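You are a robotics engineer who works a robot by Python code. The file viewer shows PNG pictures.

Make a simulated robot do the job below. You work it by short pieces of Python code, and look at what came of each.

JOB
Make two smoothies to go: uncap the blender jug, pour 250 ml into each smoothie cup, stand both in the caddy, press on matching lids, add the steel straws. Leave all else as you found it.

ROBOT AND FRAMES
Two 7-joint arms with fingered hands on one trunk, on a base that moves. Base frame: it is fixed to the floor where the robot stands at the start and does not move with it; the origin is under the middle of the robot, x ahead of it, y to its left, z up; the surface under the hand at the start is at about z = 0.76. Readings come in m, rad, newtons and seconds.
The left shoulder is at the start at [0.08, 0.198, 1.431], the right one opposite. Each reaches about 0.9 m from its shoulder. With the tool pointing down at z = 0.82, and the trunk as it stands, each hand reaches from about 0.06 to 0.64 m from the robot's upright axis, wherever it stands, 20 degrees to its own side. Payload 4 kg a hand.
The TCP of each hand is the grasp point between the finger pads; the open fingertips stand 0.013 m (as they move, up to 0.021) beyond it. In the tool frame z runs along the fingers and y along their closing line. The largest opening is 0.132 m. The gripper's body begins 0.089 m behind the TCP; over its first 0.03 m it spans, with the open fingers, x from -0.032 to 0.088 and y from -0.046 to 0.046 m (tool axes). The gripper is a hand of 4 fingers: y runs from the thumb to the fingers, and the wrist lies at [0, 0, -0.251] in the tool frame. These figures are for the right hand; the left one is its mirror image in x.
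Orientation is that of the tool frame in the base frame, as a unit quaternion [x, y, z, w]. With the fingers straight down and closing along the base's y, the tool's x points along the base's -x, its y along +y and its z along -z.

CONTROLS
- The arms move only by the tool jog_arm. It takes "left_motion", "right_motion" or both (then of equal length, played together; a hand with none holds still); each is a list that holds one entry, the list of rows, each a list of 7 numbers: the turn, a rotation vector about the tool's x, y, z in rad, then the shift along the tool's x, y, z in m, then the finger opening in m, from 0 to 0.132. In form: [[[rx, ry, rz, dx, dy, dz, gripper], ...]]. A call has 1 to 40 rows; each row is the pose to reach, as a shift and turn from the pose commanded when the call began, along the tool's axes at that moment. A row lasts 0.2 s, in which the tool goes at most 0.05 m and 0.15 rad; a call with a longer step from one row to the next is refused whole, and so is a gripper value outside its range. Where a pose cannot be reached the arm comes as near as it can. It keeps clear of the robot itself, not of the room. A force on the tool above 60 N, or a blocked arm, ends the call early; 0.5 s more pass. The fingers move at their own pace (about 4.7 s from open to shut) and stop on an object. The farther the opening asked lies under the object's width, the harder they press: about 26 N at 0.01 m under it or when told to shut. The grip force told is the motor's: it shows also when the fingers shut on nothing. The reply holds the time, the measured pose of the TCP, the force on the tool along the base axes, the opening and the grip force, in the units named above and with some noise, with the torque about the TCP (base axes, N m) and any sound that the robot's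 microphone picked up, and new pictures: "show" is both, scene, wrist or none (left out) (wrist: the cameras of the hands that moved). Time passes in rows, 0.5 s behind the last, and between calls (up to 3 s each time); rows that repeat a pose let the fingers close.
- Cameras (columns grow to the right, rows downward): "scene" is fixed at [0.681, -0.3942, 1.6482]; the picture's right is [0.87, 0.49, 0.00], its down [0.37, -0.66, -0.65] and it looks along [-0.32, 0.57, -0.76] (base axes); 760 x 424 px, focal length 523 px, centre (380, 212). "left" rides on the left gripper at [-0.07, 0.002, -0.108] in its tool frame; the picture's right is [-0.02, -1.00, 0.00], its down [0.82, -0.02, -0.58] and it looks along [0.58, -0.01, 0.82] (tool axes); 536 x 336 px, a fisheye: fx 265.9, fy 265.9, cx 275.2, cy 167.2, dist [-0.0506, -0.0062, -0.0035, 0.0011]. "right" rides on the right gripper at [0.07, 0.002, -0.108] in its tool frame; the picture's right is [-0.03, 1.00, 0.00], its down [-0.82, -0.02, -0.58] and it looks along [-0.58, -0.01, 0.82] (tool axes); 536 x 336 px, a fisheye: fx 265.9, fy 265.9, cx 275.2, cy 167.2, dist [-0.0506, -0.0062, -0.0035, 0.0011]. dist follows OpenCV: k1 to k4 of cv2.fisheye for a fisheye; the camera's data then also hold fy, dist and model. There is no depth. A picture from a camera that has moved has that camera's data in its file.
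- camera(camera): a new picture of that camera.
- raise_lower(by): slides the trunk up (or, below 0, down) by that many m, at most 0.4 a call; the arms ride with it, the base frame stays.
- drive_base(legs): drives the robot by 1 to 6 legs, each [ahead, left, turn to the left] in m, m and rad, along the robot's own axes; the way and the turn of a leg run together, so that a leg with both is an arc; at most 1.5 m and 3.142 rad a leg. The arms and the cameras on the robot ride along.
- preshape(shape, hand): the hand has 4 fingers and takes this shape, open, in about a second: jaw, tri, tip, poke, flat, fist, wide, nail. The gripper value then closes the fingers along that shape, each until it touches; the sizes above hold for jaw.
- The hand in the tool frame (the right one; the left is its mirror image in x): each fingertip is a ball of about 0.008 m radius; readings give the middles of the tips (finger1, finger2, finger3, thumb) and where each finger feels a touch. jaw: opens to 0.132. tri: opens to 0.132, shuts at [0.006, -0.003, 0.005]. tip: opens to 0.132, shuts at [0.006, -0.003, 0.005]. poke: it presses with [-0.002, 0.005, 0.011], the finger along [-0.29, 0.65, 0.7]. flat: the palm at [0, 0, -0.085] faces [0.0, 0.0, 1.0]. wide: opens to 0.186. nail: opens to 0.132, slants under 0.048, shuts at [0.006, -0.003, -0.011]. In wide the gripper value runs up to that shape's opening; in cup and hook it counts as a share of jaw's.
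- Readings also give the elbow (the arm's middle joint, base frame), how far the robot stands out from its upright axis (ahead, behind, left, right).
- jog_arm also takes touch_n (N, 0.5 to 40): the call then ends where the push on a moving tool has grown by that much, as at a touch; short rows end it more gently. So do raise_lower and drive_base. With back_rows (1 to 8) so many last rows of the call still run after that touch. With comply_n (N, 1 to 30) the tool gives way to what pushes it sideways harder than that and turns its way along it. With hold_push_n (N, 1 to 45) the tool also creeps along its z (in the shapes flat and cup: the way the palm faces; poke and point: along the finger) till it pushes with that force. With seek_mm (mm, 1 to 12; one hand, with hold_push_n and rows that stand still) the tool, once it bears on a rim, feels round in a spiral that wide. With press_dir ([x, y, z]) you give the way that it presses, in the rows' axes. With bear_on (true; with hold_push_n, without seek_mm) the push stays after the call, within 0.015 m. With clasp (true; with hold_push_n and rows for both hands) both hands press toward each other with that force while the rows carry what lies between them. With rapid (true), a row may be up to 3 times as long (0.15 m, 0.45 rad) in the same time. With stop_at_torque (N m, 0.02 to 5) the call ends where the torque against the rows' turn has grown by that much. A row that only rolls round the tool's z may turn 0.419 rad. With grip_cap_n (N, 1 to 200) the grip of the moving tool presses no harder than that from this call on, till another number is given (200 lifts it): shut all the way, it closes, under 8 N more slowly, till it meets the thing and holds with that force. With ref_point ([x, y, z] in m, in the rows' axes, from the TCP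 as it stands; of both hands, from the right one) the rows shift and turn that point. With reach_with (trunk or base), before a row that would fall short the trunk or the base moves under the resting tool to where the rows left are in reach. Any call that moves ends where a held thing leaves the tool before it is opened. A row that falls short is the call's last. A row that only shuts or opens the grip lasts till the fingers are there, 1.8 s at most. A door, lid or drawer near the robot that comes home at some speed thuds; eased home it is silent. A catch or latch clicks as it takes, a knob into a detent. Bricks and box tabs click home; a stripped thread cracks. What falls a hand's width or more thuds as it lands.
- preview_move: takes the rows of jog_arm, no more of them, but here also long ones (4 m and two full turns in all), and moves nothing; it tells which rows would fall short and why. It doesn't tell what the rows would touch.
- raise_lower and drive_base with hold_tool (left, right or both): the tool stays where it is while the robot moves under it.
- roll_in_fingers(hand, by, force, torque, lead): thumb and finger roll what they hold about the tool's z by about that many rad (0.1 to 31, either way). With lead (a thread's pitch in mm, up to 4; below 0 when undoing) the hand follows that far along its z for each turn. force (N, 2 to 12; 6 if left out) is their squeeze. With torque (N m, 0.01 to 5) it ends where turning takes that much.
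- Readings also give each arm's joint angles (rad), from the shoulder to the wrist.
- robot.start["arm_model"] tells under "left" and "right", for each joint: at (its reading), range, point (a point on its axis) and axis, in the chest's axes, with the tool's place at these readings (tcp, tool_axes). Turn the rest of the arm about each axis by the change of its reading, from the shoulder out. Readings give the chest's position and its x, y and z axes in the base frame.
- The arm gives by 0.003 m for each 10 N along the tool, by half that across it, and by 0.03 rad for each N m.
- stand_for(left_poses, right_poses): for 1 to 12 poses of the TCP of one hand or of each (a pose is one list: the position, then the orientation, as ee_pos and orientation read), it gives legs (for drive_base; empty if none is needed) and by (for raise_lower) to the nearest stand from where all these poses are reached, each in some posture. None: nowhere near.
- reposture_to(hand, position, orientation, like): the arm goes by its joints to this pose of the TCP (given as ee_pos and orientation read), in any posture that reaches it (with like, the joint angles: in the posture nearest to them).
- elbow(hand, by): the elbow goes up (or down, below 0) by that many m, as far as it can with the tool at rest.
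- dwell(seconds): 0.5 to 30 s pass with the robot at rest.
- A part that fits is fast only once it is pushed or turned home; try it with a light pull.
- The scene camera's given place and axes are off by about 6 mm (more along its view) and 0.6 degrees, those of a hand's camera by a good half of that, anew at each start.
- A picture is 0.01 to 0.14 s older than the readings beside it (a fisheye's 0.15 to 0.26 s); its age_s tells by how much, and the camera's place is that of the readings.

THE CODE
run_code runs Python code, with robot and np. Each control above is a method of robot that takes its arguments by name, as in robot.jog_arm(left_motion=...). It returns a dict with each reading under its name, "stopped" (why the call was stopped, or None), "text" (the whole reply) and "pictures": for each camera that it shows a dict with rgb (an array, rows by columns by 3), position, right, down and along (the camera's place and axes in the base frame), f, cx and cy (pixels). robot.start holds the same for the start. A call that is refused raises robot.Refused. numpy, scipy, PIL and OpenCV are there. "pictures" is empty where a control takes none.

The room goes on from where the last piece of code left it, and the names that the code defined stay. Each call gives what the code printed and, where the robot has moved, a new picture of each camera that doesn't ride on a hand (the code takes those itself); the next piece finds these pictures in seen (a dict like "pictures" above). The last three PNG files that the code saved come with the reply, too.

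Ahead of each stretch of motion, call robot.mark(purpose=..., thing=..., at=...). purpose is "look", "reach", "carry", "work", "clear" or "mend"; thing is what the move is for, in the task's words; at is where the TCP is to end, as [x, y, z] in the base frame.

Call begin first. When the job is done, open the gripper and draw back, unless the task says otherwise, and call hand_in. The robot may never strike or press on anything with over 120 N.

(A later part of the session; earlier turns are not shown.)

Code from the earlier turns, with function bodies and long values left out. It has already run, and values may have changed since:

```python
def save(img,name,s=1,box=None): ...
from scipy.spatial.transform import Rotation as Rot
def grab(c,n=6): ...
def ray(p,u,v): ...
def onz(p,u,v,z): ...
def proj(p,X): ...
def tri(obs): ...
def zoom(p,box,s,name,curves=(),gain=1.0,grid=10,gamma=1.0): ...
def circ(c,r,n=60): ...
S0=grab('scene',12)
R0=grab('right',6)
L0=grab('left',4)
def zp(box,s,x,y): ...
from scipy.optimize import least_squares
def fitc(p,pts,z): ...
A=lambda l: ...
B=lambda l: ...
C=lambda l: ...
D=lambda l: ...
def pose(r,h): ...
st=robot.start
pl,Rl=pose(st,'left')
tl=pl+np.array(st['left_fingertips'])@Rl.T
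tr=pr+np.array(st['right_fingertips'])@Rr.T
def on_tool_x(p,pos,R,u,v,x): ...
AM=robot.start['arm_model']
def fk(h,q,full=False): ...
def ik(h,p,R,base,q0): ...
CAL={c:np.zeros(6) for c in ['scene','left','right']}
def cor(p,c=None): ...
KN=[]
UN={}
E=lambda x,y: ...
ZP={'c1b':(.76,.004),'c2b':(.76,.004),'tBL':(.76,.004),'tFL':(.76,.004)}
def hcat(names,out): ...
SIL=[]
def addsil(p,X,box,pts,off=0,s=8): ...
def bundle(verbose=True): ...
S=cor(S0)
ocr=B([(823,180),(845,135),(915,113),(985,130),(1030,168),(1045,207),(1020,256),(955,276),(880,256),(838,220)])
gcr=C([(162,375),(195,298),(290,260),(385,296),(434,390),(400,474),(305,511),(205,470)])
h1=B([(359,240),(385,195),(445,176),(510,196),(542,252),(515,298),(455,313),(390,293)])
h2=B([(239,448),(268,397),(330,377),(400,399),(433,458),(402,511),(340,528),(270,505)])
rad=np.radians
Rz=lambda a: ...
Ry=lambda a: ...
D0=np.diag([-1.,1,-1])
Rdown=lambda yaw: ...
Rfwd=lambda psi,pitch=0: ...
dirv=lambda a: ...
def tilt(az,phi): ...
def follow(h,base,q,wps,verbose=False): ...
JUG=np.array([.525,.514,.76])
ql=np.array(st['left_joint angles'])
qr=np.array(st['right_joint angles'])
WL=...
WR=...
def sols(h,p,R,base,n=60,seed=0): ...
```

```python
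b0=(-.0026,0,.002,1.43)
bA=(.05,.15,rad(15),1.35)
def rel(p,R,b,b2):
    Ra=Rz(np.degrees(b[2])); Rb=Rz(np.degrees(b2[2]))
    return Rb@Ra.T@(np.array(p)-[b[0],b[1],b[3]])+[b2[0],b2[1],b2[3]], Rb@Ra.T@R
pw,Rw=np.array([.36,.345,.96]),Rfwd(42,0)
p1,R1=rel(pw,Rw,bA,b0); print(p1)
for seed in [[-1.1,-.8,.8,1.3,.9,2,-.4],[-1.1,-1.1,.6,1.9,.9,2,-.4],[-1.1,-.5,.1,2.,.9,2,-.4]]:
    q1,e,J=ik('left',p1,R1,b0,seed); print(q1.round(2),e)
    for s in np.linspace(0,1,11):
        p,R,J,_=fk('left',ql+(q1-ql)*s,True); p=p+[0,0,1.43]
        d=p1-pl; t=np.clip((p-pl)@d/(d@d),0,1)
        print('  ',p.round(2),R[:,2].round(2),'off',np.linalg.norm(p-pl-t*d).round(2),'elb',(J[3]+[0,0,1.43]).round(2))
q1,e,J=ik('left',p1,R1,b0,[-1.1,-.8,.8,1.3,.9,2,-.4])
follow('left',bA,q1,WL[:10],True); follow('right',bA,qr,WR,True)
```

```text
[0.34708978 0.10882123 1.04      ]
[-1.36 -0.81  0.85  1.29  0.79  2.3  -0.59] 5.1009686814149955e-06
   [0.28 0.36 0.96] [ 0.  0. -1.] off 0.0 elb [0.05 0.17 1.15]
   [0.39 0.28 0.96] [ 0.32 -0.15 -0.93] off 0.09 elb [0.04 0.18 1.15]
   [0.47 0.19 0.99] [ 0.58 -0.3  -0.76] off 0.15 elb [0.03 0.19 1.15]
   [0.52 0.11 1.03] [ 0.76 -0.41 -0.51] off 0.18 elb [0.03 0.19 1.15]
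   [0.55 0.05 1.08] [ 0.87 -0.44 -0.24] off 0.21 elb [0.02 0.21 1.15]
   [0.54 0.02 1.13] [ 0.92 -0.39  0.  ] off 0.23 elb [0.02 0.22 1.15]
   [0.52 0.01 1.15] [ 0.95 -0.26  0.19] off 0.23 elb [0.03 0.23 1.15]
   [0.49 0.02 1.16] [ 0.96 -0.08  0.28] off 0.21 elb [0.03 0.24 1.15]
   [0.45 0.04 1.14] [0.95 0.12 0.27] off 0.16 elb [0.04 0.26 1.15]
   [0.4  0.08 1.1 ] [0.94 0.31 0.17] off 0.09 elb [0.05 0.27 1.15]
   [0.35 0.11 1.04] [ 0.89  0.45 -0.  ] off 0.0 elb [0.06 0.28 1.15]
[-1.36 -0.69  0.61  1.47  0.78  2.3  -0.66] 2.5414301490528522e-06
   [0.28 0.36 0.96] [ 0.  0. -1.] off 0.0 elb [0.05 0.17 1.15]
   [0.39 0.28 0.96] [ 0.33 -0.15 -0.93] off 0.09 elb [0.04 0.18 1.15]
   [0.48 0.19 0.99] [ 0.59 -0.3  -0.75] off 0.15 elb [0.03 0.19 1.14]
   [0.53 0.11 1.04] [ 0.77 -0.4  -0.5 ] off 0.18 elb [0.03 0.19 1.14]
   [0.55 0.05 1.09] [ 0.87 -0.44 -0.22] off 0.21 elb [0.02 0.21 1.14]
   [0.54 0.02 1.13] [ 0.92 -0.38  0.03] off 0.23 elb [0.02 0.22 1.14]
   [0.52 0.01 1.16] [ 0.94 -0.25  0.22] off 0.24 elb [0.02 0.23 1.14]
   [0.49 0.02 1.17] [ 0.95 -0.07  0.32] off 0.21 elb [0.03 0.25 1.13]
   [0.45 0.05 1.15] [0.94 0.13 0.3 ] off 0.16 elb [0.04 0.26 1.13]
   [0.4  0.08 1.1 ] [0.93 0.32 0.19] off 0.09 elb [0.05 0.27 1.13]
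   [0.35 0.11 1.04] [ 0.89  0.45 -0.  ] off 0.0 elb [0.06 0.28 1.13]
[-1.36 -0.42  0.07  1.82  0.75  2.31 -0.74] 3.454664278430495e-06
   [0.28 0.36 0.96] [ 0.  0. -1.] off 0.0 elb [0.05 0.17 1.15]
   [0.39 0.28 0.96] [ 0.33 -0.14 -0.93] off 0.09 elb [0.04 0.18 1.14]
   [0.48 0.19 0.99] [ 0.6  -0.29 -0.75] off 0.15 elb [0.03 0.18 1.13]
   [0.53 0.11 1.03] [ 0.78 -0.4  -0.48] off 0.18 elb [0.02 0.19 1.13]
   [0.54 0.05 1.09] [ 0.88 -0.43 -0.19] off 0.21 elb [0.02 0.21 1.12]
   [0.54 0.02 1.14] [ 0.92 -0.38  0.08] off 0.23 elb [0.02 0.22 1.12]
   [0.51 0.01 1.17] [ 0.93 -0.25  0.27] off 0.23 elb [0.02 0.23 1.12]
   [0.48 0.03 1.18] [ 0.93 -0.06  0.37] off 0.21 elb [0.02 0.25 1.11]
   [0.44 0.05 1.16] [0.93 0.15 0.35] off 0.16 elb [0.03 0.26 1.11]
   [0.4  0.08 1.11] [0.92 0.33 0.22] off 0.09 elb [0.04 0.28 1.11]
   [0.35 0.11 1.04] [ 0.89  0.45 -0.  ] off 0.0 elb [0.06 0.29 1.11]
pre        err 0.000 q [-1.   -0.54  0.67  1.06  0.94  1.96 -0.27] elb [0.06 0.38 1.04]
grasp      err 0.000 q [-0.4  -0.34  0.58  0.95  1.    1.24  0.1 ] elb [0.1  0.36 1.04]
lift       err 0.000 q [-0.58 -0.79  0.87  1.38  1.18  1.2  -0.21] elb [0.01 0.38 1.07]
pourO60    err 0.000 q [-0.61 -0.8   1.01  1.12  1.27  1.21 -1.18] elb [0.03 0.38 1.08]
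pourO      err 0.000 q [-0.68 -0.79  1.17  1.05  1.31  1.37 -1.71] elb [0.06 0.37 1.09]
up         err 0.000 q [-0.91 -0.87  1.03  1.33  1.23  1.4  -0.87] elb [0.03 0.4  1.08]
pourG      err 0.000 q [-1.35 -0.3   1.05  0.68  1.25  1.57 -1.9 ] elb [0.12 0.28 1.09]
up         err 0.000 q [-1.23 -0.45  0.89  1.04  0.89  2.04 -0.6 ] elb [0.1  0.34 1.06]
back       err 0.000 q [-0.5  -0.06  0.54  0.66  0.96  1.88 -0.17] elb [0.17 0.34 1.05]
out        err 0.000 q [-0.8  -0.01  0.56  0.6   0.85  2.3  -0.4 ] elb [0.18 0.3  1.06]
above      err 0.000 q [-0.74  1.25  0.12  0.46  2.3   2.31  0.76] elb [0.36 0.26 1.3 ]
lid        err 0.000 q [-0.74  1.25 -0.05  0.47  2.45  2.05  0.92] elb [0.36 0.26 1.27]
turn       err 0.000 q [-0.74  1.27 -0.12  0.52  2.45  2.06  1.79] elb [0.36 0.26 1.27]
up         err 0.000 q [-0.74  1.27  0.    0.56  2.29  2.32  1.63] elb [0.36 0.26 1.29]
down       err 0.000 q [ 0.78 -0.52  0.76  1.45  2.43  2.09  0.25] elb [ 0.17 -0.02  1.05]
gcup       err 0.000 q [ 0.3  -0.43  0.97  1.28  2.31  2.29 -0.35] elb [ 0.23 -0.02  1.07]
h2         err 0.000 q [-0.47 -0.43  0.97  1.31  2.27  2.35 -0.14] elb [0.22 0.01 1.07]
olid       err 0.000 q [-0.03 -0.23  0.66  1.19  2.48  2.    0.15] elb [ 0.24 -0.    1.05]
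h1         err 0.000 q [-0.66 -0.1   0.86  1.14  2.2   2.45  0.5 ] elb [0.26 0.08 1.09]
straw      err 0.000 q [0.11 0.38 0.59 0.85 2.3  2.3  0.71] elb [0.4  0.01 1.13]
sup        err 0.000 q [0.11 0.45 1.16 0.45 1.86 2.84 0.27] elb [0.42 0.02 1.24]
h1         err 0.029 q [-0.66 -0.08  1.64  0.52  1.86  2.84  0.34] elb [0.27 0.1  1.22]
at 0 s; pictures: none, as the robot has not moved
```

```python
for p1,R1 in [(np.array([.39,.27,1.08]),Rfwd(32,5)),(np.array([.39,.12,1.07]),Rfwd(22,5))]:
    q1,e,J=ik('left',p1,R1,b0,[-.8,-.8,.8,1.3,1.1,1.5,-.4]); print(q1.round(2),e, rel(p1,R1,b0,(.06,.15,rad(15),1.33))[0])
    for s in np.linspace(0,1,11):
        p,R,J,_=fk('left',ql+(q1-ql)*s,True); p=p+[0,0,1.43]
        d=p1-pl; t=np.clip((p-pl)@d/(d@d),0,1)
        tips=p+np.array(st['left_fingertips'])@R.T
        print('  ',p.round(2),R[:,2].round(2),'off',np.linalg.norm(p-pl-t*d).round(2),'tip-jug',np.linalg.norm(tips[:,:2]-JUG[:2],axis=1).min().round(2),'zmin',tips[:,2].min().round(2))
```

```text
[-0.55 -1.13  0.76  1.77  1.22  1.3  -0.22] 4.7085408585426906e-05 [0.37006554 0.51179292 0.98      ]
   [0.28 0.36 0.96] [ 0.  0. -1.] off 0.0 tip-jug 0.24 zmin 0.96
   [0.36 0.29 0.96] [ 0.28 -0.14 -0.95] off 0.07 tip-jug 0.2 zmin 0.94
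   [0.42 0.23 0.98] [ 0.51 -0.27 -0.82] off 0.11 tip-jug 0.23 zmin 0.96
   [0.47 0.17 1.02] [ 0.69 -0.36 -0.62] off 0.14 tip-jug 0.28 zmin 0.99
   [0.49 0.14 1.06] [ 0.83 -0.38 -0.41] off 0.17 tip-jug 0.31 zmin 1.03
   [0.51 0.12 1.1 ] [ 0.92 -0.33 -0.21] off 0.19 tip-jug 0.32 zmin 1.07
   [0.51 0.13 1.12] [ 0.98 -0.22 -0.05] off 0.19 tip-jug 0.31 zmin 1.1
   [0.49 0.15 1.14] [ 1.   -0.05  0.04] off 0.16 tip-jug 0.29 zmin 1.11
   [0.47 0.19 1.13] [0.99 0.15 0.06] off 0.13 tip-jug 0.26 zmin 1.11
   [0.44 0.23 1.11] [0.94 0.34 0.01] off 0.07 tip-jug 0.24 zmin 1.09
   [0.39 0.27 1.08] [ 0.85  0.53 -0.09] off 0.0 tip-jug 0.25 zmin 1.06
[-1.14 -0.96  0.91  1.5   1.08  1.83 -0.46] 1.352685583542475e-05 [0.40859854 0.36682669 0.97      ]
   [0.28 0.36 0.96] [ 0.  0. -1.] off 0.0 tip-jug 0.24 zmin 0.96
   [0.38 0.28 0.97] [ 0.31 -0.16 -0.94] off 0.07 tip-jug 0.2 zmin 0.95
   [0.46 0.19 1.  ] [ 0.55 -0.31 -0.77] off 0.11 tip-jug 0.25 zmin 0.97
   [0.5  0.12 1.04] [ 0.72 -0.43 -0.54] off 0.12 tip-jug 0.33 zmin 1.02
   [0.53 0.06 1.09] [ 0.83 -0.48 -0.28] off 0.15 tip-jug 0.39 zmin 1.07
   [0.53 0.03 1.14] [ 0.9  -0.44 -0.05] off 0.18 tip-jug 0.42 zmin 1.12
   [0.52 0.03 1.17] [ 0.94 -0.32  0.11] off 0.19 tip-jug 0.42 zmin 1.15
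   [0.5  0.04 1.17] [ 0.97 -0.15  0.19] off 0.17 tip-jug 0.4 zmin 1.16
   [0.47 0.06 1.16] [0.98 0.03 0.17] off 0.14 tip-jug 0.38 zmin 1.14
   [0.44 0.09 1.12] [0.97 0.21 0.07] off 0.08 tip-jug 0.36 zmin 1.1
   [0.39 0.12 1.07] [ 0.92  0.37 -0.09] off 0.0 tip-jug 0.36 zmin 1.05
at 0 s; pictures: none, as the robot has not moved
```

```python
LAST=robot.start
def upd(r,show=True):
    global LAST
    LAST=r
    if show:
        print('t',r['t'],'stopped',r['stopped'],'base',r['robot x, y, heading'],'chest z',r['chest position'][2], {k:r[k] for k in r if k not in robot.start})
        for h in ['left','right']:
            print(' ',h,r[h+'_ee_pos'],'z',pose(r,h)[1][:,2].round(3),'F',r[h+'_ft_force'],'T',r[h+'_wrist_torque'],'w',r[h+'_width'],'g',r[h+'_gripper_force'],'q',np.round(r[h+'_joint angles'],2))
    return r
def pic(c,n=4):
    p=grab(c,n); p['cam']=c; p['state']=LAST; return p
p1,R1=np.array([.36,.095,1.08]),Rfwd(22,5)
q1,e,J=ik('left',p1,R1,b0,[-.8,-.8,.8,1.3,1.1,1.5,-.4]); print(q1.round(2),rel(p1,R1,b0,(.07,.17,rad(15),1.33))[0])
robot.mark(purpose='reach',thing='blender jug',at=[.525,.514,.89])
r=upd(robot.reposture_to(hand='left',position=p1.tolist(),orientation=Rot.from_matrix(R1).as_quat().tolist(),like=q1.tolist()))
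print(r['text'])
L1=pic('left',6); zoom(L1,(0,0,536,336),2,'l.png',gain=1.4,grid=20)
```

```text
[-1.33 -0.94  0.95  1.48  0.95  2.11 -0.62] [0.39602747 0.35495905 0.98      ]
t 5.4 stopped None base [-0.0026, 0.0001, 0.002] chest z 1.4327 {}
  left [0.3603, 0.0947, 1.0799] z [ 0.926  0.367 -0.086] F [0.1, 0.2, 0.1] T [-0.01, -0.03, 0.03] w 0.1317 g 0.0 q [-1.33 -0.94  0.93  1.48  0.95  2.1  -0.62]
  right [0.3594, -0.278, 1.0139] z [-0.002  0.    -1.   ] F [0.0, 0.0, 0.3] T [-0.02, -0.04, 0.03] w 0.1323 g 0.0 q [ 0.28 -0.66  1.11  1.58  1.96  2.74  0.11]
t: 5.4
left_ee_pos: [0.3603, 0.0947, 1.0799]
left_orientation: [-0.137, 0.724, 0.128, 0.664]
left_ft_force: [0.1, 0.2, 0.1]
left_wrist_torque: [-0.01, -0.03, 0.03]
left_width: 0.1317
left_gripper_force: 0.0
left_shape: jaw
left_fingertips: [[-0.0183, 0.0744, 0.0047], [0.0184, 0.0739, 0.0053], [0.018, -0.0739, 0.0047], [-0.0181, -0.0741, 0.0048]]
left_joint angles: [-1.333, -0.935, 0.932, 1.484, 0.951, 2.103, -0.62]
left_elbow: [0.0559, 0.2907, 1.1639]
right_ee_pos: [0.3594, -0.278, 1.0139]
right_orientation: [0.0, 1.0, 0.0, -0.001]
right_ft_force: [0.0, 0.0, 0.3]
right_wrist_torque: [-0.02, -0.04, 0.03]
right_width: 0.1323
right_gripper_force: 0.0
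right_shape: jaw
right_fingertips: [[0.0177, 0.0744, 0.0047], [-0.0183, 0.0739, 0.0057], [-0.0184, -0.0739, 0.0047], [0.0176, -0.0741, 0.0052]]
right_joint angles: [0.283, -0.665, 1.107, 1.583, 1.958, 2.738, 0.106]
right_elbow: [0.0792, -0.1982, 1.1673]
trunk travel left (down, up): [-0.84, 0.0]
robot x, y, heading: [-0.0026, 0.0001, 0.002]
stands out: [0.41, 0.275, 0.409, 0.362]
chest position: [-0.0, -0.0008, 1.4327]
chest axes: [[1.0, 0.0, -0.0006], [0.0, 1.0, 0.0001], [0.0006, -0.0001, 1.0]]
at 5 s; pictures: scene, l.png
```

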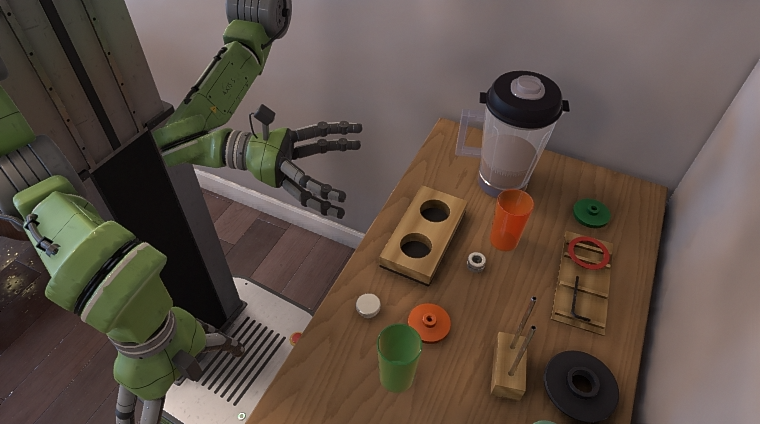

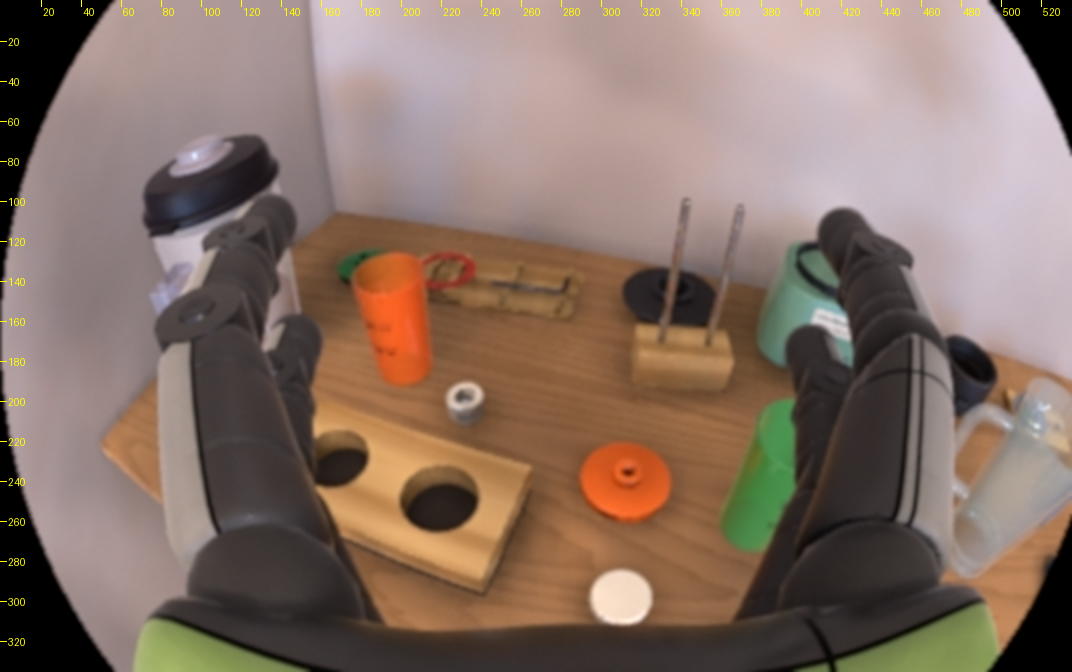

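```python
L1=pic('left',12); S1=pic('scene',8)
zoom(L1,(150,95,280,305),5,'a.png',gain=1.1)
zoom(L1,(280,90,410,315),5,'b.png',gain=1.1)
hcat(['a.png','b.png'],'l.png')
def tips(r,h):
    p,R=pose(r,h); return p+np.array(r[h+'_fingertips'])@R.T
zoom(cor(S1),(290,105,380,230),8,'s.png',[tips(LAST,'left')],gain=1.4)
```

```text
at 5 s; pictures: l.png, s.png
```

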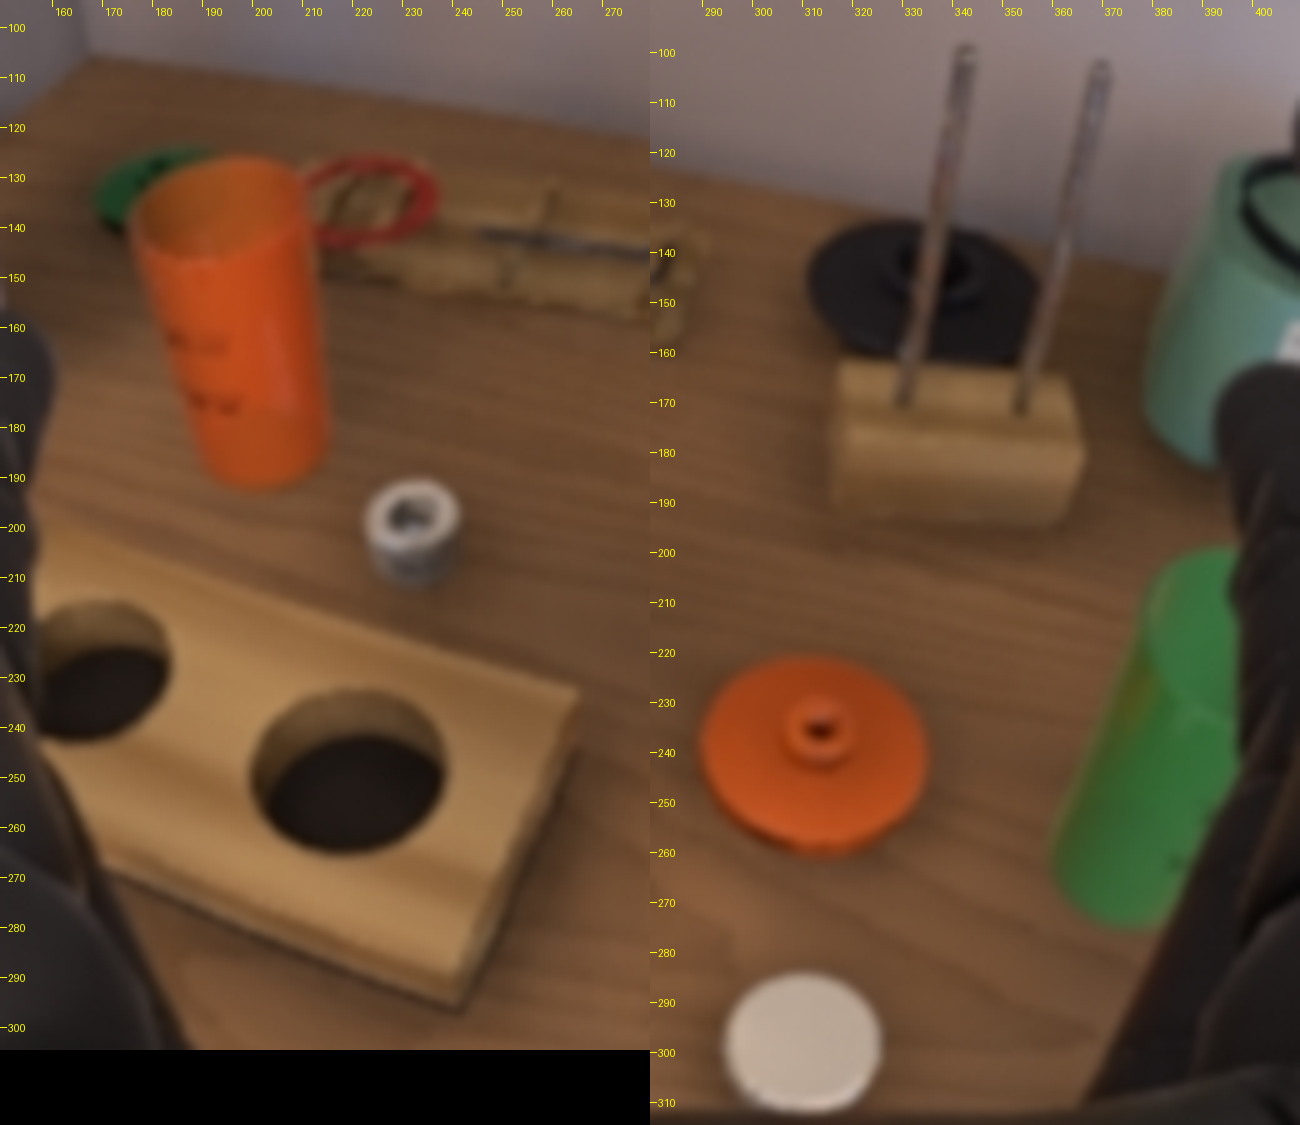

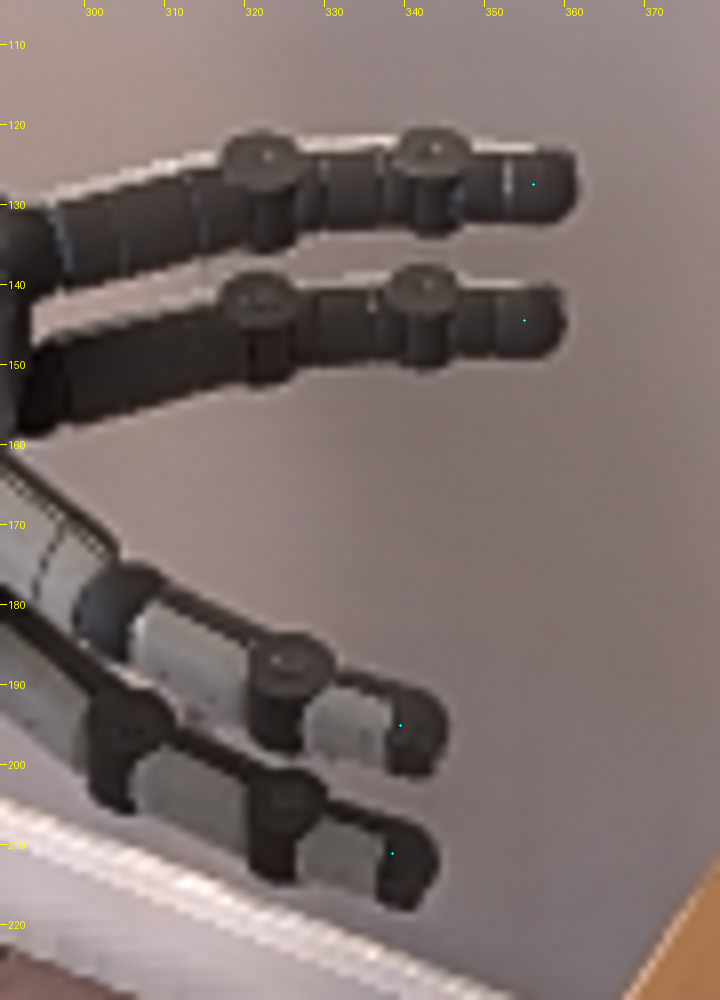

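```python
La=lambda x,y:(L1,*zp((150,95),5,x,y)); Lb=lambda x,y:(L1,*zp((280,90),5,x-650,y))
UN['c2t'].append(La(580,691)); UN['c1b'].append(La(462,1017)); UN['nut'].append(La(412,514)); UN['white'].append(Lb(803,1043)); UN['tBL'].append(La(90,55))
UN['olid']=[(S0,*C([(476,234)])[0]),Lb(820,731)]
UN['s1top']=[(S0,*C([(1106,111)])[0]),Lb(965,52)]
UN['s2top']=[(S0,*C([(1101,286)])[0]),Lb(1101,68)]
UN['s1bot']=[(S0,*C([(975,402)])[0]),Lb(905,399)]
UN['s2bot']=[(S0,*C([(965,561)])[0]),Lb(1021,407)]
t1=tips(LAST,'left')
for X,o in zip(t1,[(539,186),(528,321),(407,727),(398,858)]): KN.append((S1,X,zp((290,105),8,*o),.7))
PT=bundle()
print('hole2',fitc(cor(L1),[La(*q)[1:] for q in [(248,780),(280,715),(355,686),(425,710),(449,765),(415,830),(345,856),(275,833)]],.797),fitc(cor(S0),h2,.797))
print('ocup',fitc(cor(L1),[La(*q)[1:] for q in [(131,222),(165,178),(240,155),(290,168),(308,197),(275,240),(200,260),(150,250)]],.886),fitc(cor(S0),ocr,.886))
r=upd(robot.drive_base(legs=[[.072,.17,rad(15)]]))
L2=pic('left',8); zoom(L2,(0,0,536,336),2,'l.png',gain=1.4,grid=20)
R2=pic('right',8); zoom(R2,(0,0,536,336),2,'r.png',gain=1.4,grid=20)
```

```text
{'scene': array([-0.0008,  0.0114, -0.0104,  0.0036, -0.0057,  0.0022]), 'left': array([ 0.0018,  0.0058,  0.0008, -0.003 ,  0.0026,  0.0043]), 'right': array([ 0.003 ,  0.0001, -0.0047, -0.0009, -0.0018,  0.0034])} cost 99.82604069996546
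c1b [0.3913 0.1554 0.7613] [(-0.1, 0.1), (0.0, -0.3), (-0.1, -0.4)]
c2b [0.5013 0.1629 0.7615] [(0.0, -0.0), (-0.2, -0.1)]
c2t [0.5011 0.1617 0.7972] [(-0.2, 0.1), (-0.4, 0.2), (-0.4, -0.3)]
c1t [0.3921 0.1526 0.7978] [(0.0, 0.0), (-0.2, 0.4), (-0.2, 0.3)]
white [0.422  0.0572 0.7816] [(-0.1, -0.0), (-0.1, -0.3), (0.0, -0.4)]
nut [0.562  0.2567 0.7814] [(0.1, -0.1), (-0.0, 0.2), (0.1, 0.3)]
glid [0.7359 0.5207 0.7761] [(0.0, 0.2), (1.3, -0.0)]
tBL [0.8732 0.6959 0.7572] [(-0.0, -0.1), (0.1, -0.1), (0.4, -0.4)]
tFL [0.2965 0.6515 0.7606] [(0.1, 0.1), (-0.0, 0.1)]
olid [0.5367 0.0863 0.7796] [(0.0, -0.0), (0.1, 0.1)]
s1top [0.6912 0.0974 0.9631] [(0.0, -0.0), (0.1, 0.1)]
s2top [0.706  0.0492 0.9632] [(0.0, -0.0), (0.1, 0.1)]
s1bot [0.6916 0.0956 0.8044] [(0.1, -0.1), (0.2, 0.2)]
s2bot [0.7058 0.0476 0.8051] [(0.0, -0.0), (0.1, 0.2)]
known [(-0.2, 0.2), (-0.1, 0.2), (0.8, -0.3), (0.2, -0.5), (0.5, 0.1), (-0.3, 0.1), (-0.0, 0.2), (-1.5, 16.2), (0.7, -16.1)]
sil mm [ 0.2  0.6  0.5  0.4 -0.3 -0.1 -0.2 -0.1 -0.4  0.3 -0.2 -0.1 -0.2 -0.5
  0.  -0.2  0.1  0.5  0.5  0.1  0.1 -0.  -0.1 -0.2  0.2  0.2  0.1  0.4
  0.5  0.6  0.5  0.3 -1.  -0.8 -0.4 -0.1]
hole2 [4.425e-01 2.164e-01 7.970e-01 3.260e-02 5.000e-04] [4.426e-01 2.158e-01 7.970e-01 3.250e-02 3.000e-04]
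ocup [5.885e-01 3.461e-01 8.860e-01 3.510e-02 6.000e-04] [5.901e-01 3.455e-01 8.860e-01 3.570e-02 2.000e-04]
t 7.6 stopped None base [0.0477, 0.1696, 0.253] chest z 1.4322 {}
  left [0.3766, 0.3577, 1.0783] z [ 0.798  0.596 -0.093] F [-0.4, -0.2, 0.0] T [0.0, 0.01, -0.02] w 0.1317 g 0.0 q [-1.33 -0.93  0.93  1.48  0.95  2.11 -0.62]
  right [0.4705, -0.0051, 1.014] z [-0.002 -0.    -1.   ] F [-0.9, 0.3, 0.4] T [-0.03, 0.01, -0.01] w 0.1323 g 0.0 q [ 0.28 -0.66  1.11  1.58  1.96  2.74  0.11]
at 8 s; pictures: scene, l.png, r.png
```

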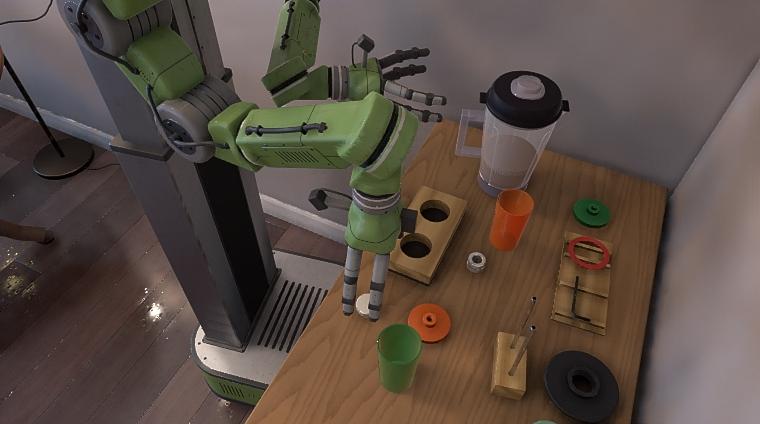

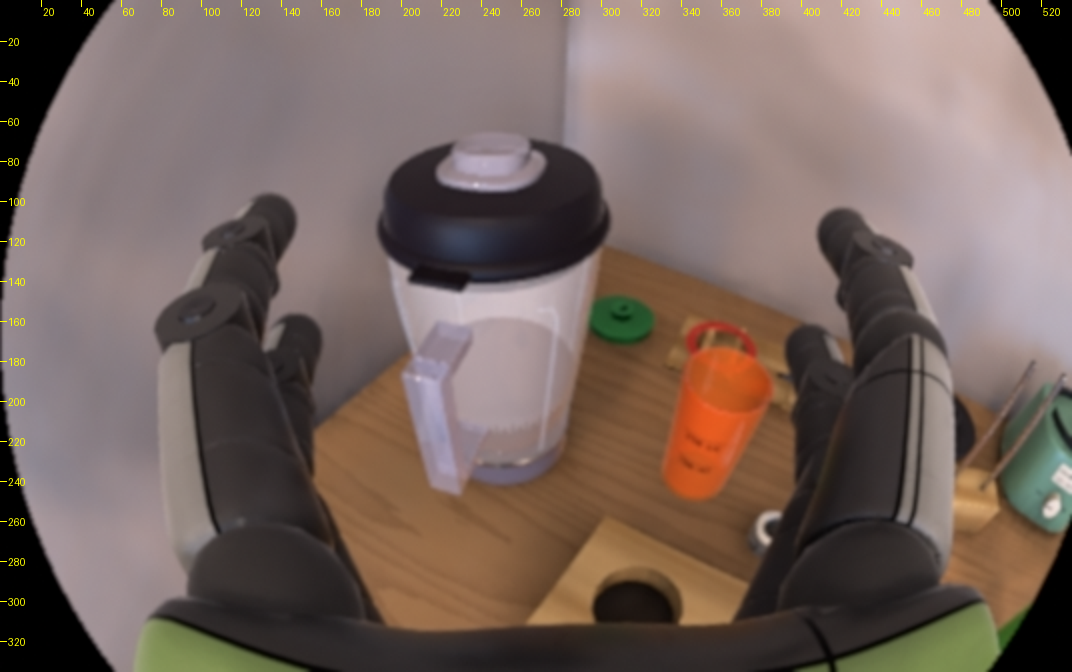

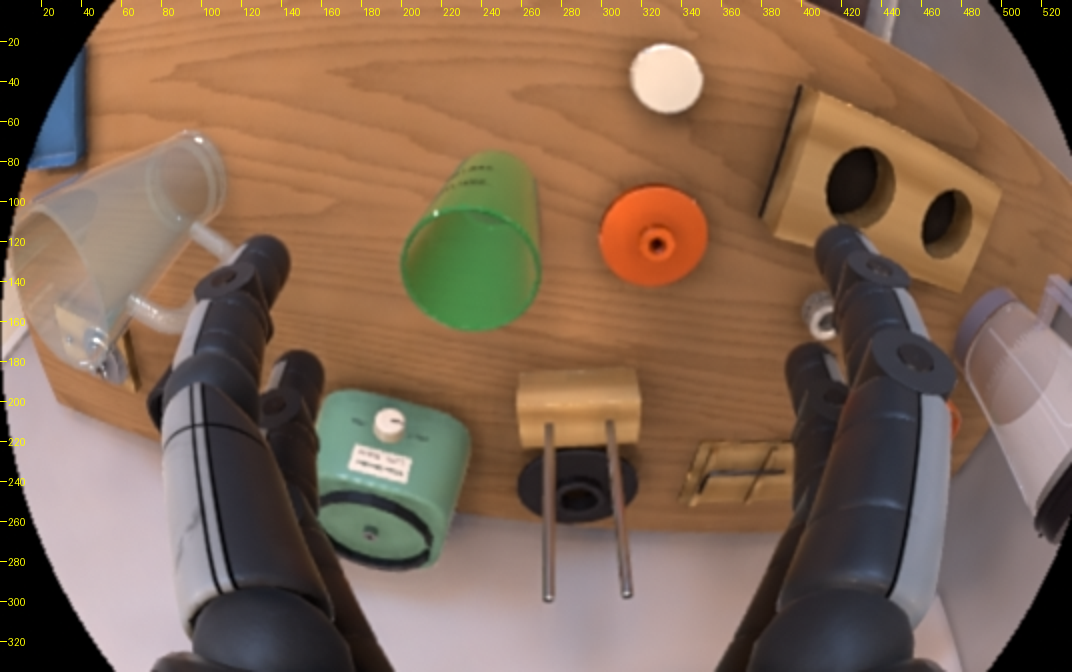

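```python
a,b_=KN[-2],KN[-1]; KN[-2]=(a[0],b_[1],a[2],a[3]); KN[-1]=(b_[0],a[1],b_[2],b_[3])
L2=pic('left',16); R2=pic('right',16); S2=pic('scene',6)
zoom(L2,(180,55,400,300),5,'a.png',gain=1.3)
zoom(R2,(190,10,510,310),4,'b.png',gain=1.3)
zoom(L2,(325,200,375,250),12,'c1.png',gain=1.4); zoom(R2,(210,65,260,115),12,'c2.png',gain=1.6); hcat(['c1.png','c2.png'],'c.png')
```

```text
at 8 s; pictures: a.png, b.png, c.png
```

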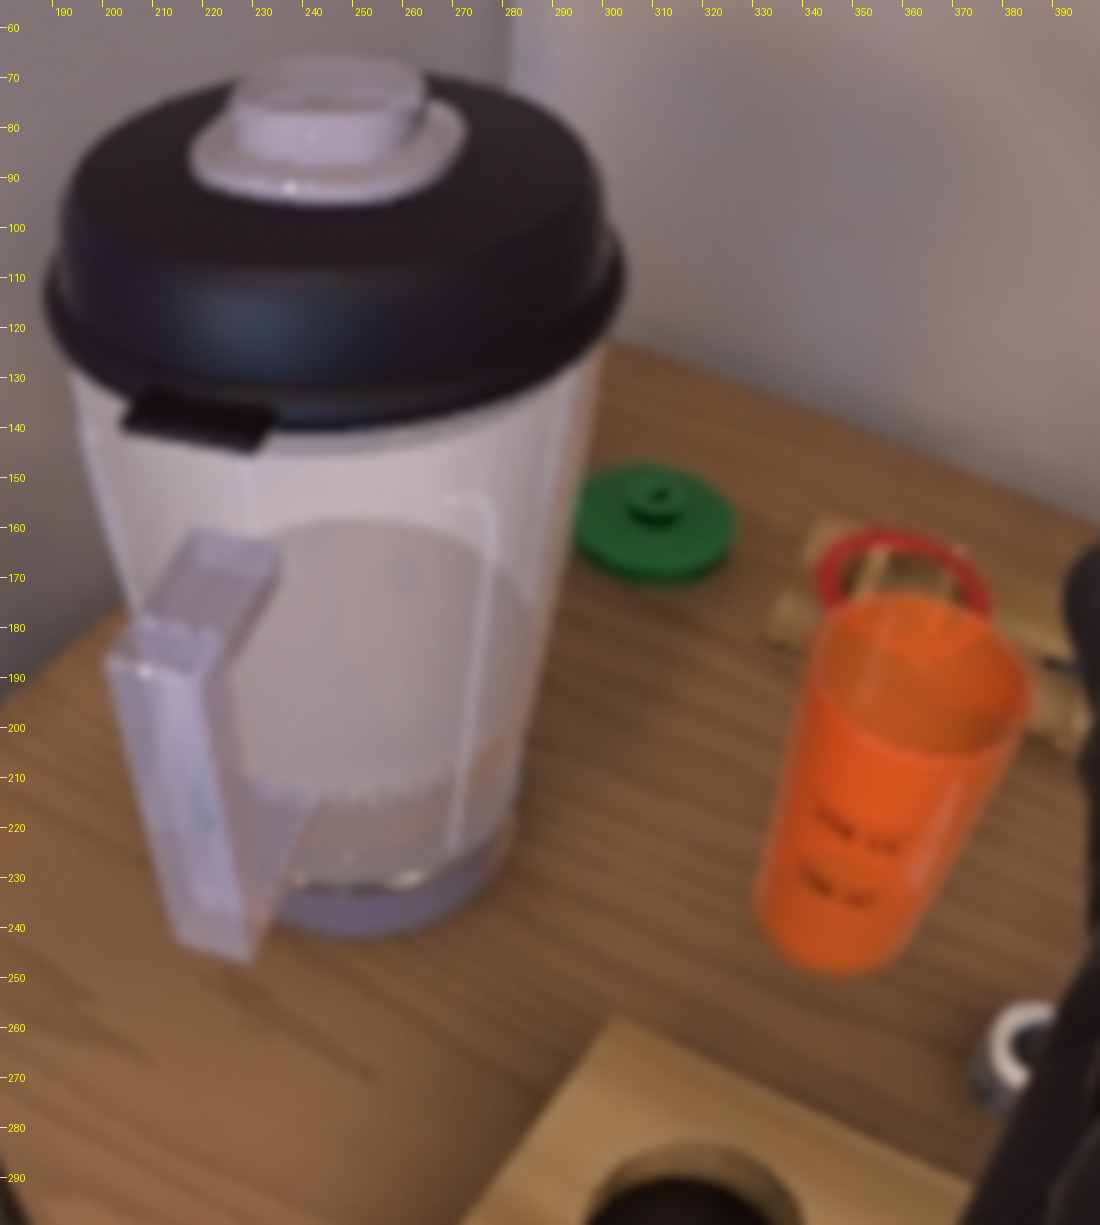

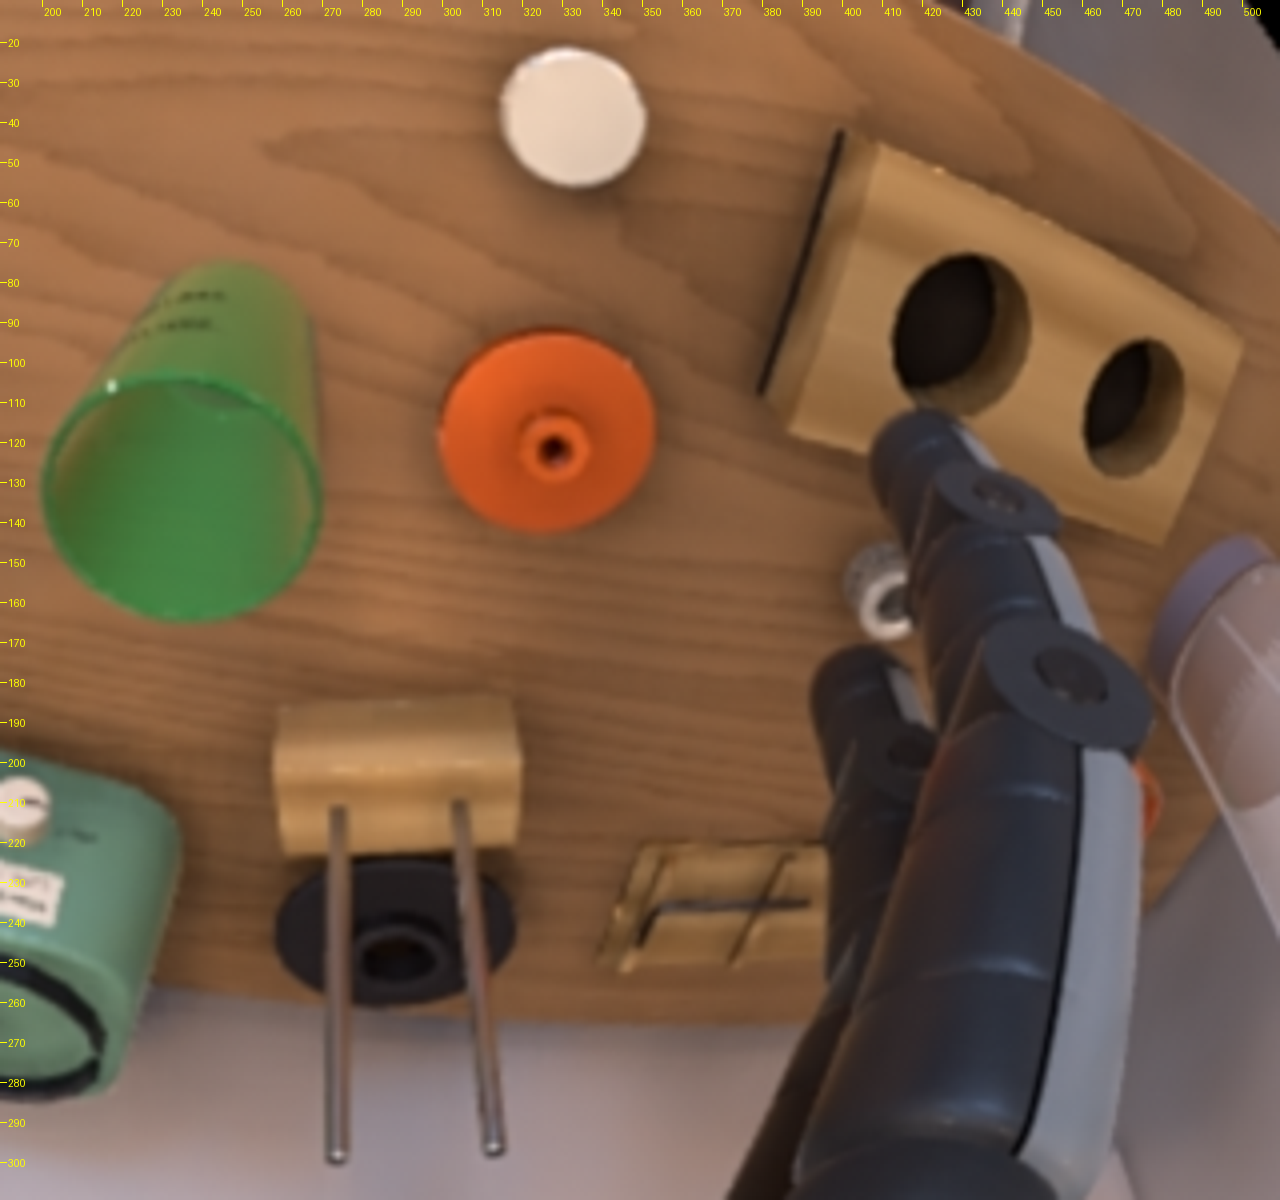

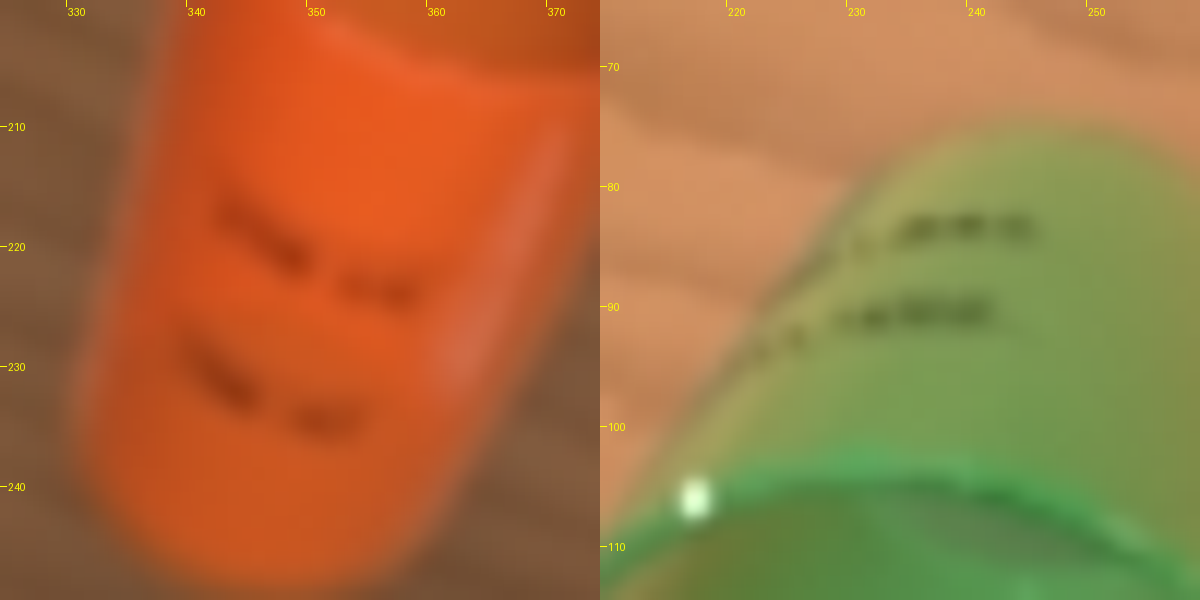

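```python
Lc=lambda x,y:(L2,*zp((180,55),5,x,y)); Rc=lambda x,y:(R2,*zp((190,10),4,x,y)); Sa=lambda x,y:(S0,*A([(x,y)])[0])
UN['glid'].append(Lc(658,495)); UN['olid'].append(Rc(554,451)); UN['white'].append(Rc(575,120)); UN['c1b'].append(Rc(838,128)); UN['c2b'].append(Rc(758,396)); UN['c2t'].append(Rc(787,432))
UN['s1top'].append(Rc(494,1148)); UN['s2top'].append(Rc(338,1156))
UN['c3t']=[(S0,*B([(645,184)])[0]),Lc(615,1014),Rc(1160,548)]
UN['c4t']=[(S0,*B([(381,93)])[0]),Rc(1245,342)]
UN['h1']=[Sa(156,345),Lc(104,657)];UN['h2']=[Sa(149,388),Lc(202,677)];UN['h3']=[Sa(108,662),Lc(251,966)]
UN['tab1']=[Sa(280,226),Lc(121,424)];UN['tab2']=[Sa(277,298),Lc(255,449)]
UN['knob']=[Sa(625,152),Lc(327,86)]
PT=bundle()
S=cor(S0);L=cor(L2);R_=cor(R2)
def fit3(obs,z0,r0=None):
    X=np.array([onz(p,u,v,z0) for p,u,v in obs]); c0=X.mean(0)
    def res(x): return [np.linalg.norm(onz(p,u,v,x[2])[:2]-x[:2])-x[3] for p,u,v in obs]
    s=least_squares(res,np.r_[c0,r0 or np.linalg.norm(X-c0,axis=1).mean()]); return np.round(np.r_[s.x,np.std(s.fun)],4).tolist()
cc=lambda f,l:[(cor(f(*q)[0]),*f(*q)[1:]) for q in l]
ss=lambda l:[(cor(S0),u,v) for u,v in l]
print('gcup rim',fit3(ss(gcr)+cc(Rc,[(41,498),(75,415),(180,371),(285,410),(324,505),(285,590),(190,622),(85,588)]),.886))
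print('gcup rim inner',fitc(R_,[Rc(*q)[1:] for q in [(49,498),(81,421),(180,379),(279,416),(316,505)]],.886))
print('ocup rim',fit3(ss(ocr)+cc(Lc,[(810,660),(835,610),(900,590),(985,620),(1032,695),(1005,745),(945,760),(860,735)]),.886))
print('olid',fit3(ss(C([(346,250),(380,172),(468,139),(565,173),(606,262),(570,338),(480,370)]))+cc(Rc,[(438,435),(470,364),(550,333),(625,362),(657,428),(625,503),(545,534),(468,505)]),.772))
print('lidtop',fit3(cc(Sa,[(378,185),(420,115),(560,75),(720,103),(820,180),(852,260),(800,325),(660,352),(520,325),(420,260)])+cc(Lc,[(68,185),(120,115),(200,82),(480,82),(560,115),(596,165),(330,268)]),1.02))
def radial(p,u,v,c):
    d=ray(p,u,v); o=p['position']; t=((c[:2]-o[:2])@d[:2])/(d[:2]@d[:2]); X=o+t*d; return round(np.linalg.norm(X[:2]-c[:2]),4),round(X[2],4)
for q in [(72,372),(95,490),(128,605),(606,345),(575,490),(540,660),(517,810),(44,300),(627,275),(60,235),(606,210),(231,105),(425,95)]: print(q,radial(L,*Lc(*q)[1:],JUG))
for q in [(316,340),(300,490),(278,740),(810,440),(730,625),(650,790)]: print('S',q,radial(S,*Sa(*q)[1:],JUG))
def oncone(p,u,v,c,rf,far=False):
    d=ray(p,u,v); t=np.arange(.03,1.6,.0002); X=p['position']+t[:,None]*d
    i=np.where(np.linalg.norm(X[:,:2]-c[:2],axis=1)<rf(X[:,2]))[0]
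    return X[i[-1 if far else 0]].round(4) if len(i) else None
rcup=lambda z:.029+(z-.76)/.126*.0066
OC=np.array([.5895,.3457,.76]);GC=np.array([.532,-.0345,.76])
print([oncone(L,*q,OC,rcup) for q in [(349,221),(357.5,224),(344.5,232),(351,234.5)]])
print([oncone(R_,*q,GC,rcup) for q in [(240,83.3),(238,90.5)]])
```

```text
{'scene': array([ 0.0007,  0.0142, -0.013 ,  0.0013, -0.0047,  0.002 ]), 'left': array([ 0.0018,  0.0015,  0.    , -0.0023,  0.0026,  0.0042]), 'right': array([ 0.0026,  0.0007, -0.004 , -0.0011, -0.0019,  0.0034])} cost 21.506926865218844
c1b [0.3914 0.1566 0.7608] [(-0.2, 0.1), (0.1, -0.4), (-0.3, -0.7), (-0.2, 0.2)]
c2b [0.5017 0.1647 0.7608] [(0.0, -0.1), (-0.0, -0.3), (-0.2, 0.2)]
c2t [0.5012 0.1631 0.7964] [(-0.4, 0.2), (-0.3, -0.1), (-0.5, -0.4), (-0.0, 0.4)]
c1t [0.3921 0.1535 0.7977] [(-0.2, -0.0), (-0.1, 0.3), (-0.1, -0.1)]
white [0.4224 0.0585 0.781 ] [(-0.1, -0.0), (0.0, -0.4), (-0.3, -0.7), (-0.3, -0.1)]
nut [0.5624 0.2587 0.7807] [(0.0, -0.0), (0.1, -0.1), (0.1, 0.1)]
glid [0.7362 0.5175 0.7826] [(0.1, 0.1), (1.6, 1.3), (-0.3, 0.8)]
tBL [0.8747 0.7015 0.7567] [(-0.0, -0.1), (0.4, -0.4), (0.6, -0.7)]
tFL [0.2968 0.6531 0.7612] [(0.0, 0.2), (-0.2, 0.2)]
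olid [0.5374 0.0879 0.7795] [(0.2, -0.1), (0.0, -0.4), (-0.3, -0.7)]
s1top [0.6914 0.0987 0.9627] [(0.0, -0.0), (0.1, 0.0), (0.1, -0.0)]
s2top [0.7062 0.0506 0.9627] [(0.1, -0.2), (0.0, 0.1), (-0.3, -0.2)]
s1bot [0.6922 0.0974 0.8035] [(0.1, -0.1), (0.2, 0.2)]
s2bot [0.7064 0.0493 0.8041] [(0.0, -0.0), (0.1, 0.1)]
c3t [0.4869 0.3816 0.7991] [(0.1, 0.1), (-0.0, 0.6), (0.4, 0.4)]
c4t [0.3788 0.3834 0.7897] [(-0.1, -0.3), (-0.7, 0.1)]
h1 [0.4084 0.4825 0.9512] [(0.3, -0.4), (0.3, 0.7)]
h2 [0.4162 0.4583 0.9546] [(0.3, -0.4), (0.2, 0.6)]
h3 [0.4165 0.4612 0.8393] [(-0.2, 0.1), (-0.1, -0.3)]
tab1 [0.4346 0.4977 0.9938] [(-0.1, 0.1), (-0.1, -0.2)]
tab2 [0.4464 0.4675 0.9929] [(0.1, -0.2), (0.1, 0.3)]
knob [0.5233 0.5159 1.041 ] [(-0.0, 0.1), (-0.1, -0.1)]
known [(-0.3, 0.7), (-0.3, 0.6), (0.7, -0.1), (0.1, -0.2), (0.3, -0.1), (-0.1, 0.2), (0.1, 0.3), (-0.2, 0.2), (-0.3, -0.2)]
sil mm [ 0.2  0.6  0.5  0.4 -0.3 -0.2 -0.3 -0.2 -0.5  0.2 -0.3 -0.2 -0.2 -0.5
 -0.1 -0.2  0.1  0.6  0.6  0.2  0.1 -0.  -0.2 -0.1  0.2  0.2 -0.   0.4
  0.5  0.7  0.6  0.3 -1.  -0.8 -0.3  0. ]
gcup rim [0.5327, -0.0321, 0.8835, 0.0362, 0.0008]
gcup rim inner [ 5.315e-01 -3.100e-02  8.860e-01  3.390e-02  5.000e-04]
ocup rim [0.5908, 0.3477, 0.8867, 0.0358, 0.0009]
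olid [0.5382, 0.0885, 0.7685, 0.0408, 0.0005]
lidtop [0.5244, 0.5165, 1.0232, 0.0665, 0.0016]
(72, 372) (np.float64(0.0752), np.float64(0.9714))
(95, 490) (np.float64(0.0746), np.float64(0.9318))
(128, 605) (np.float64(0.0714), np.float64(0.8866))
(606, 345) (np.float64(0.0716), np.float64(0.9715))
(575, 490) (np.float64(0.0666), np.float64(0.9211))
(540, 660) (np.float64(0.0602), np.float64(0.8501))
(517, 810) (np.float64(0.0563), np.float64(0.771))
(44, 300) (np.float64(0.0794), np.float64(0.9949))
(627, 275) (np.float64(0.0754), np.float64(0.9938))
(60, 235) (np.float64(0.0728), np.float64(1.0116))
(606, 210) (np.float64(0.0686), np.float64(1.0111))
(231, 105) (np.float64(0.0266), np.float64(1.0379))
(425, 95) (np.float64(0.0219), np.float64(1.0381))
S (316, 340) (np.float64(0.0743), np.float64(0.961))
S (300, 490) (np.float64(0.0694), np.float64(0.9033))
S (278, 740) (np.float64(0.059), np.float64(0.7968))
S (810, 440) (np.float64(0.072), np.float64(0.9652))
S (730, 625) (np.float64(0.0678), np.float64(0.8905))
S (650, 790) (np.float64(0.061), np.float64(0.8156))
[array([0.5561, 0.3478, 0.8463]), array([0.5582, 0.3339, 0.8467]), array([0.5578, 0.3487, 0.8151]), array([0.5587, 0.3372, 0.8161])]
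[array([ 0.501 , -0.0408,  0.811 ]), array([ 0.499 , -0.0392,  0.8437])]
at 8 s; pictures: none, as the robot has not moved
```

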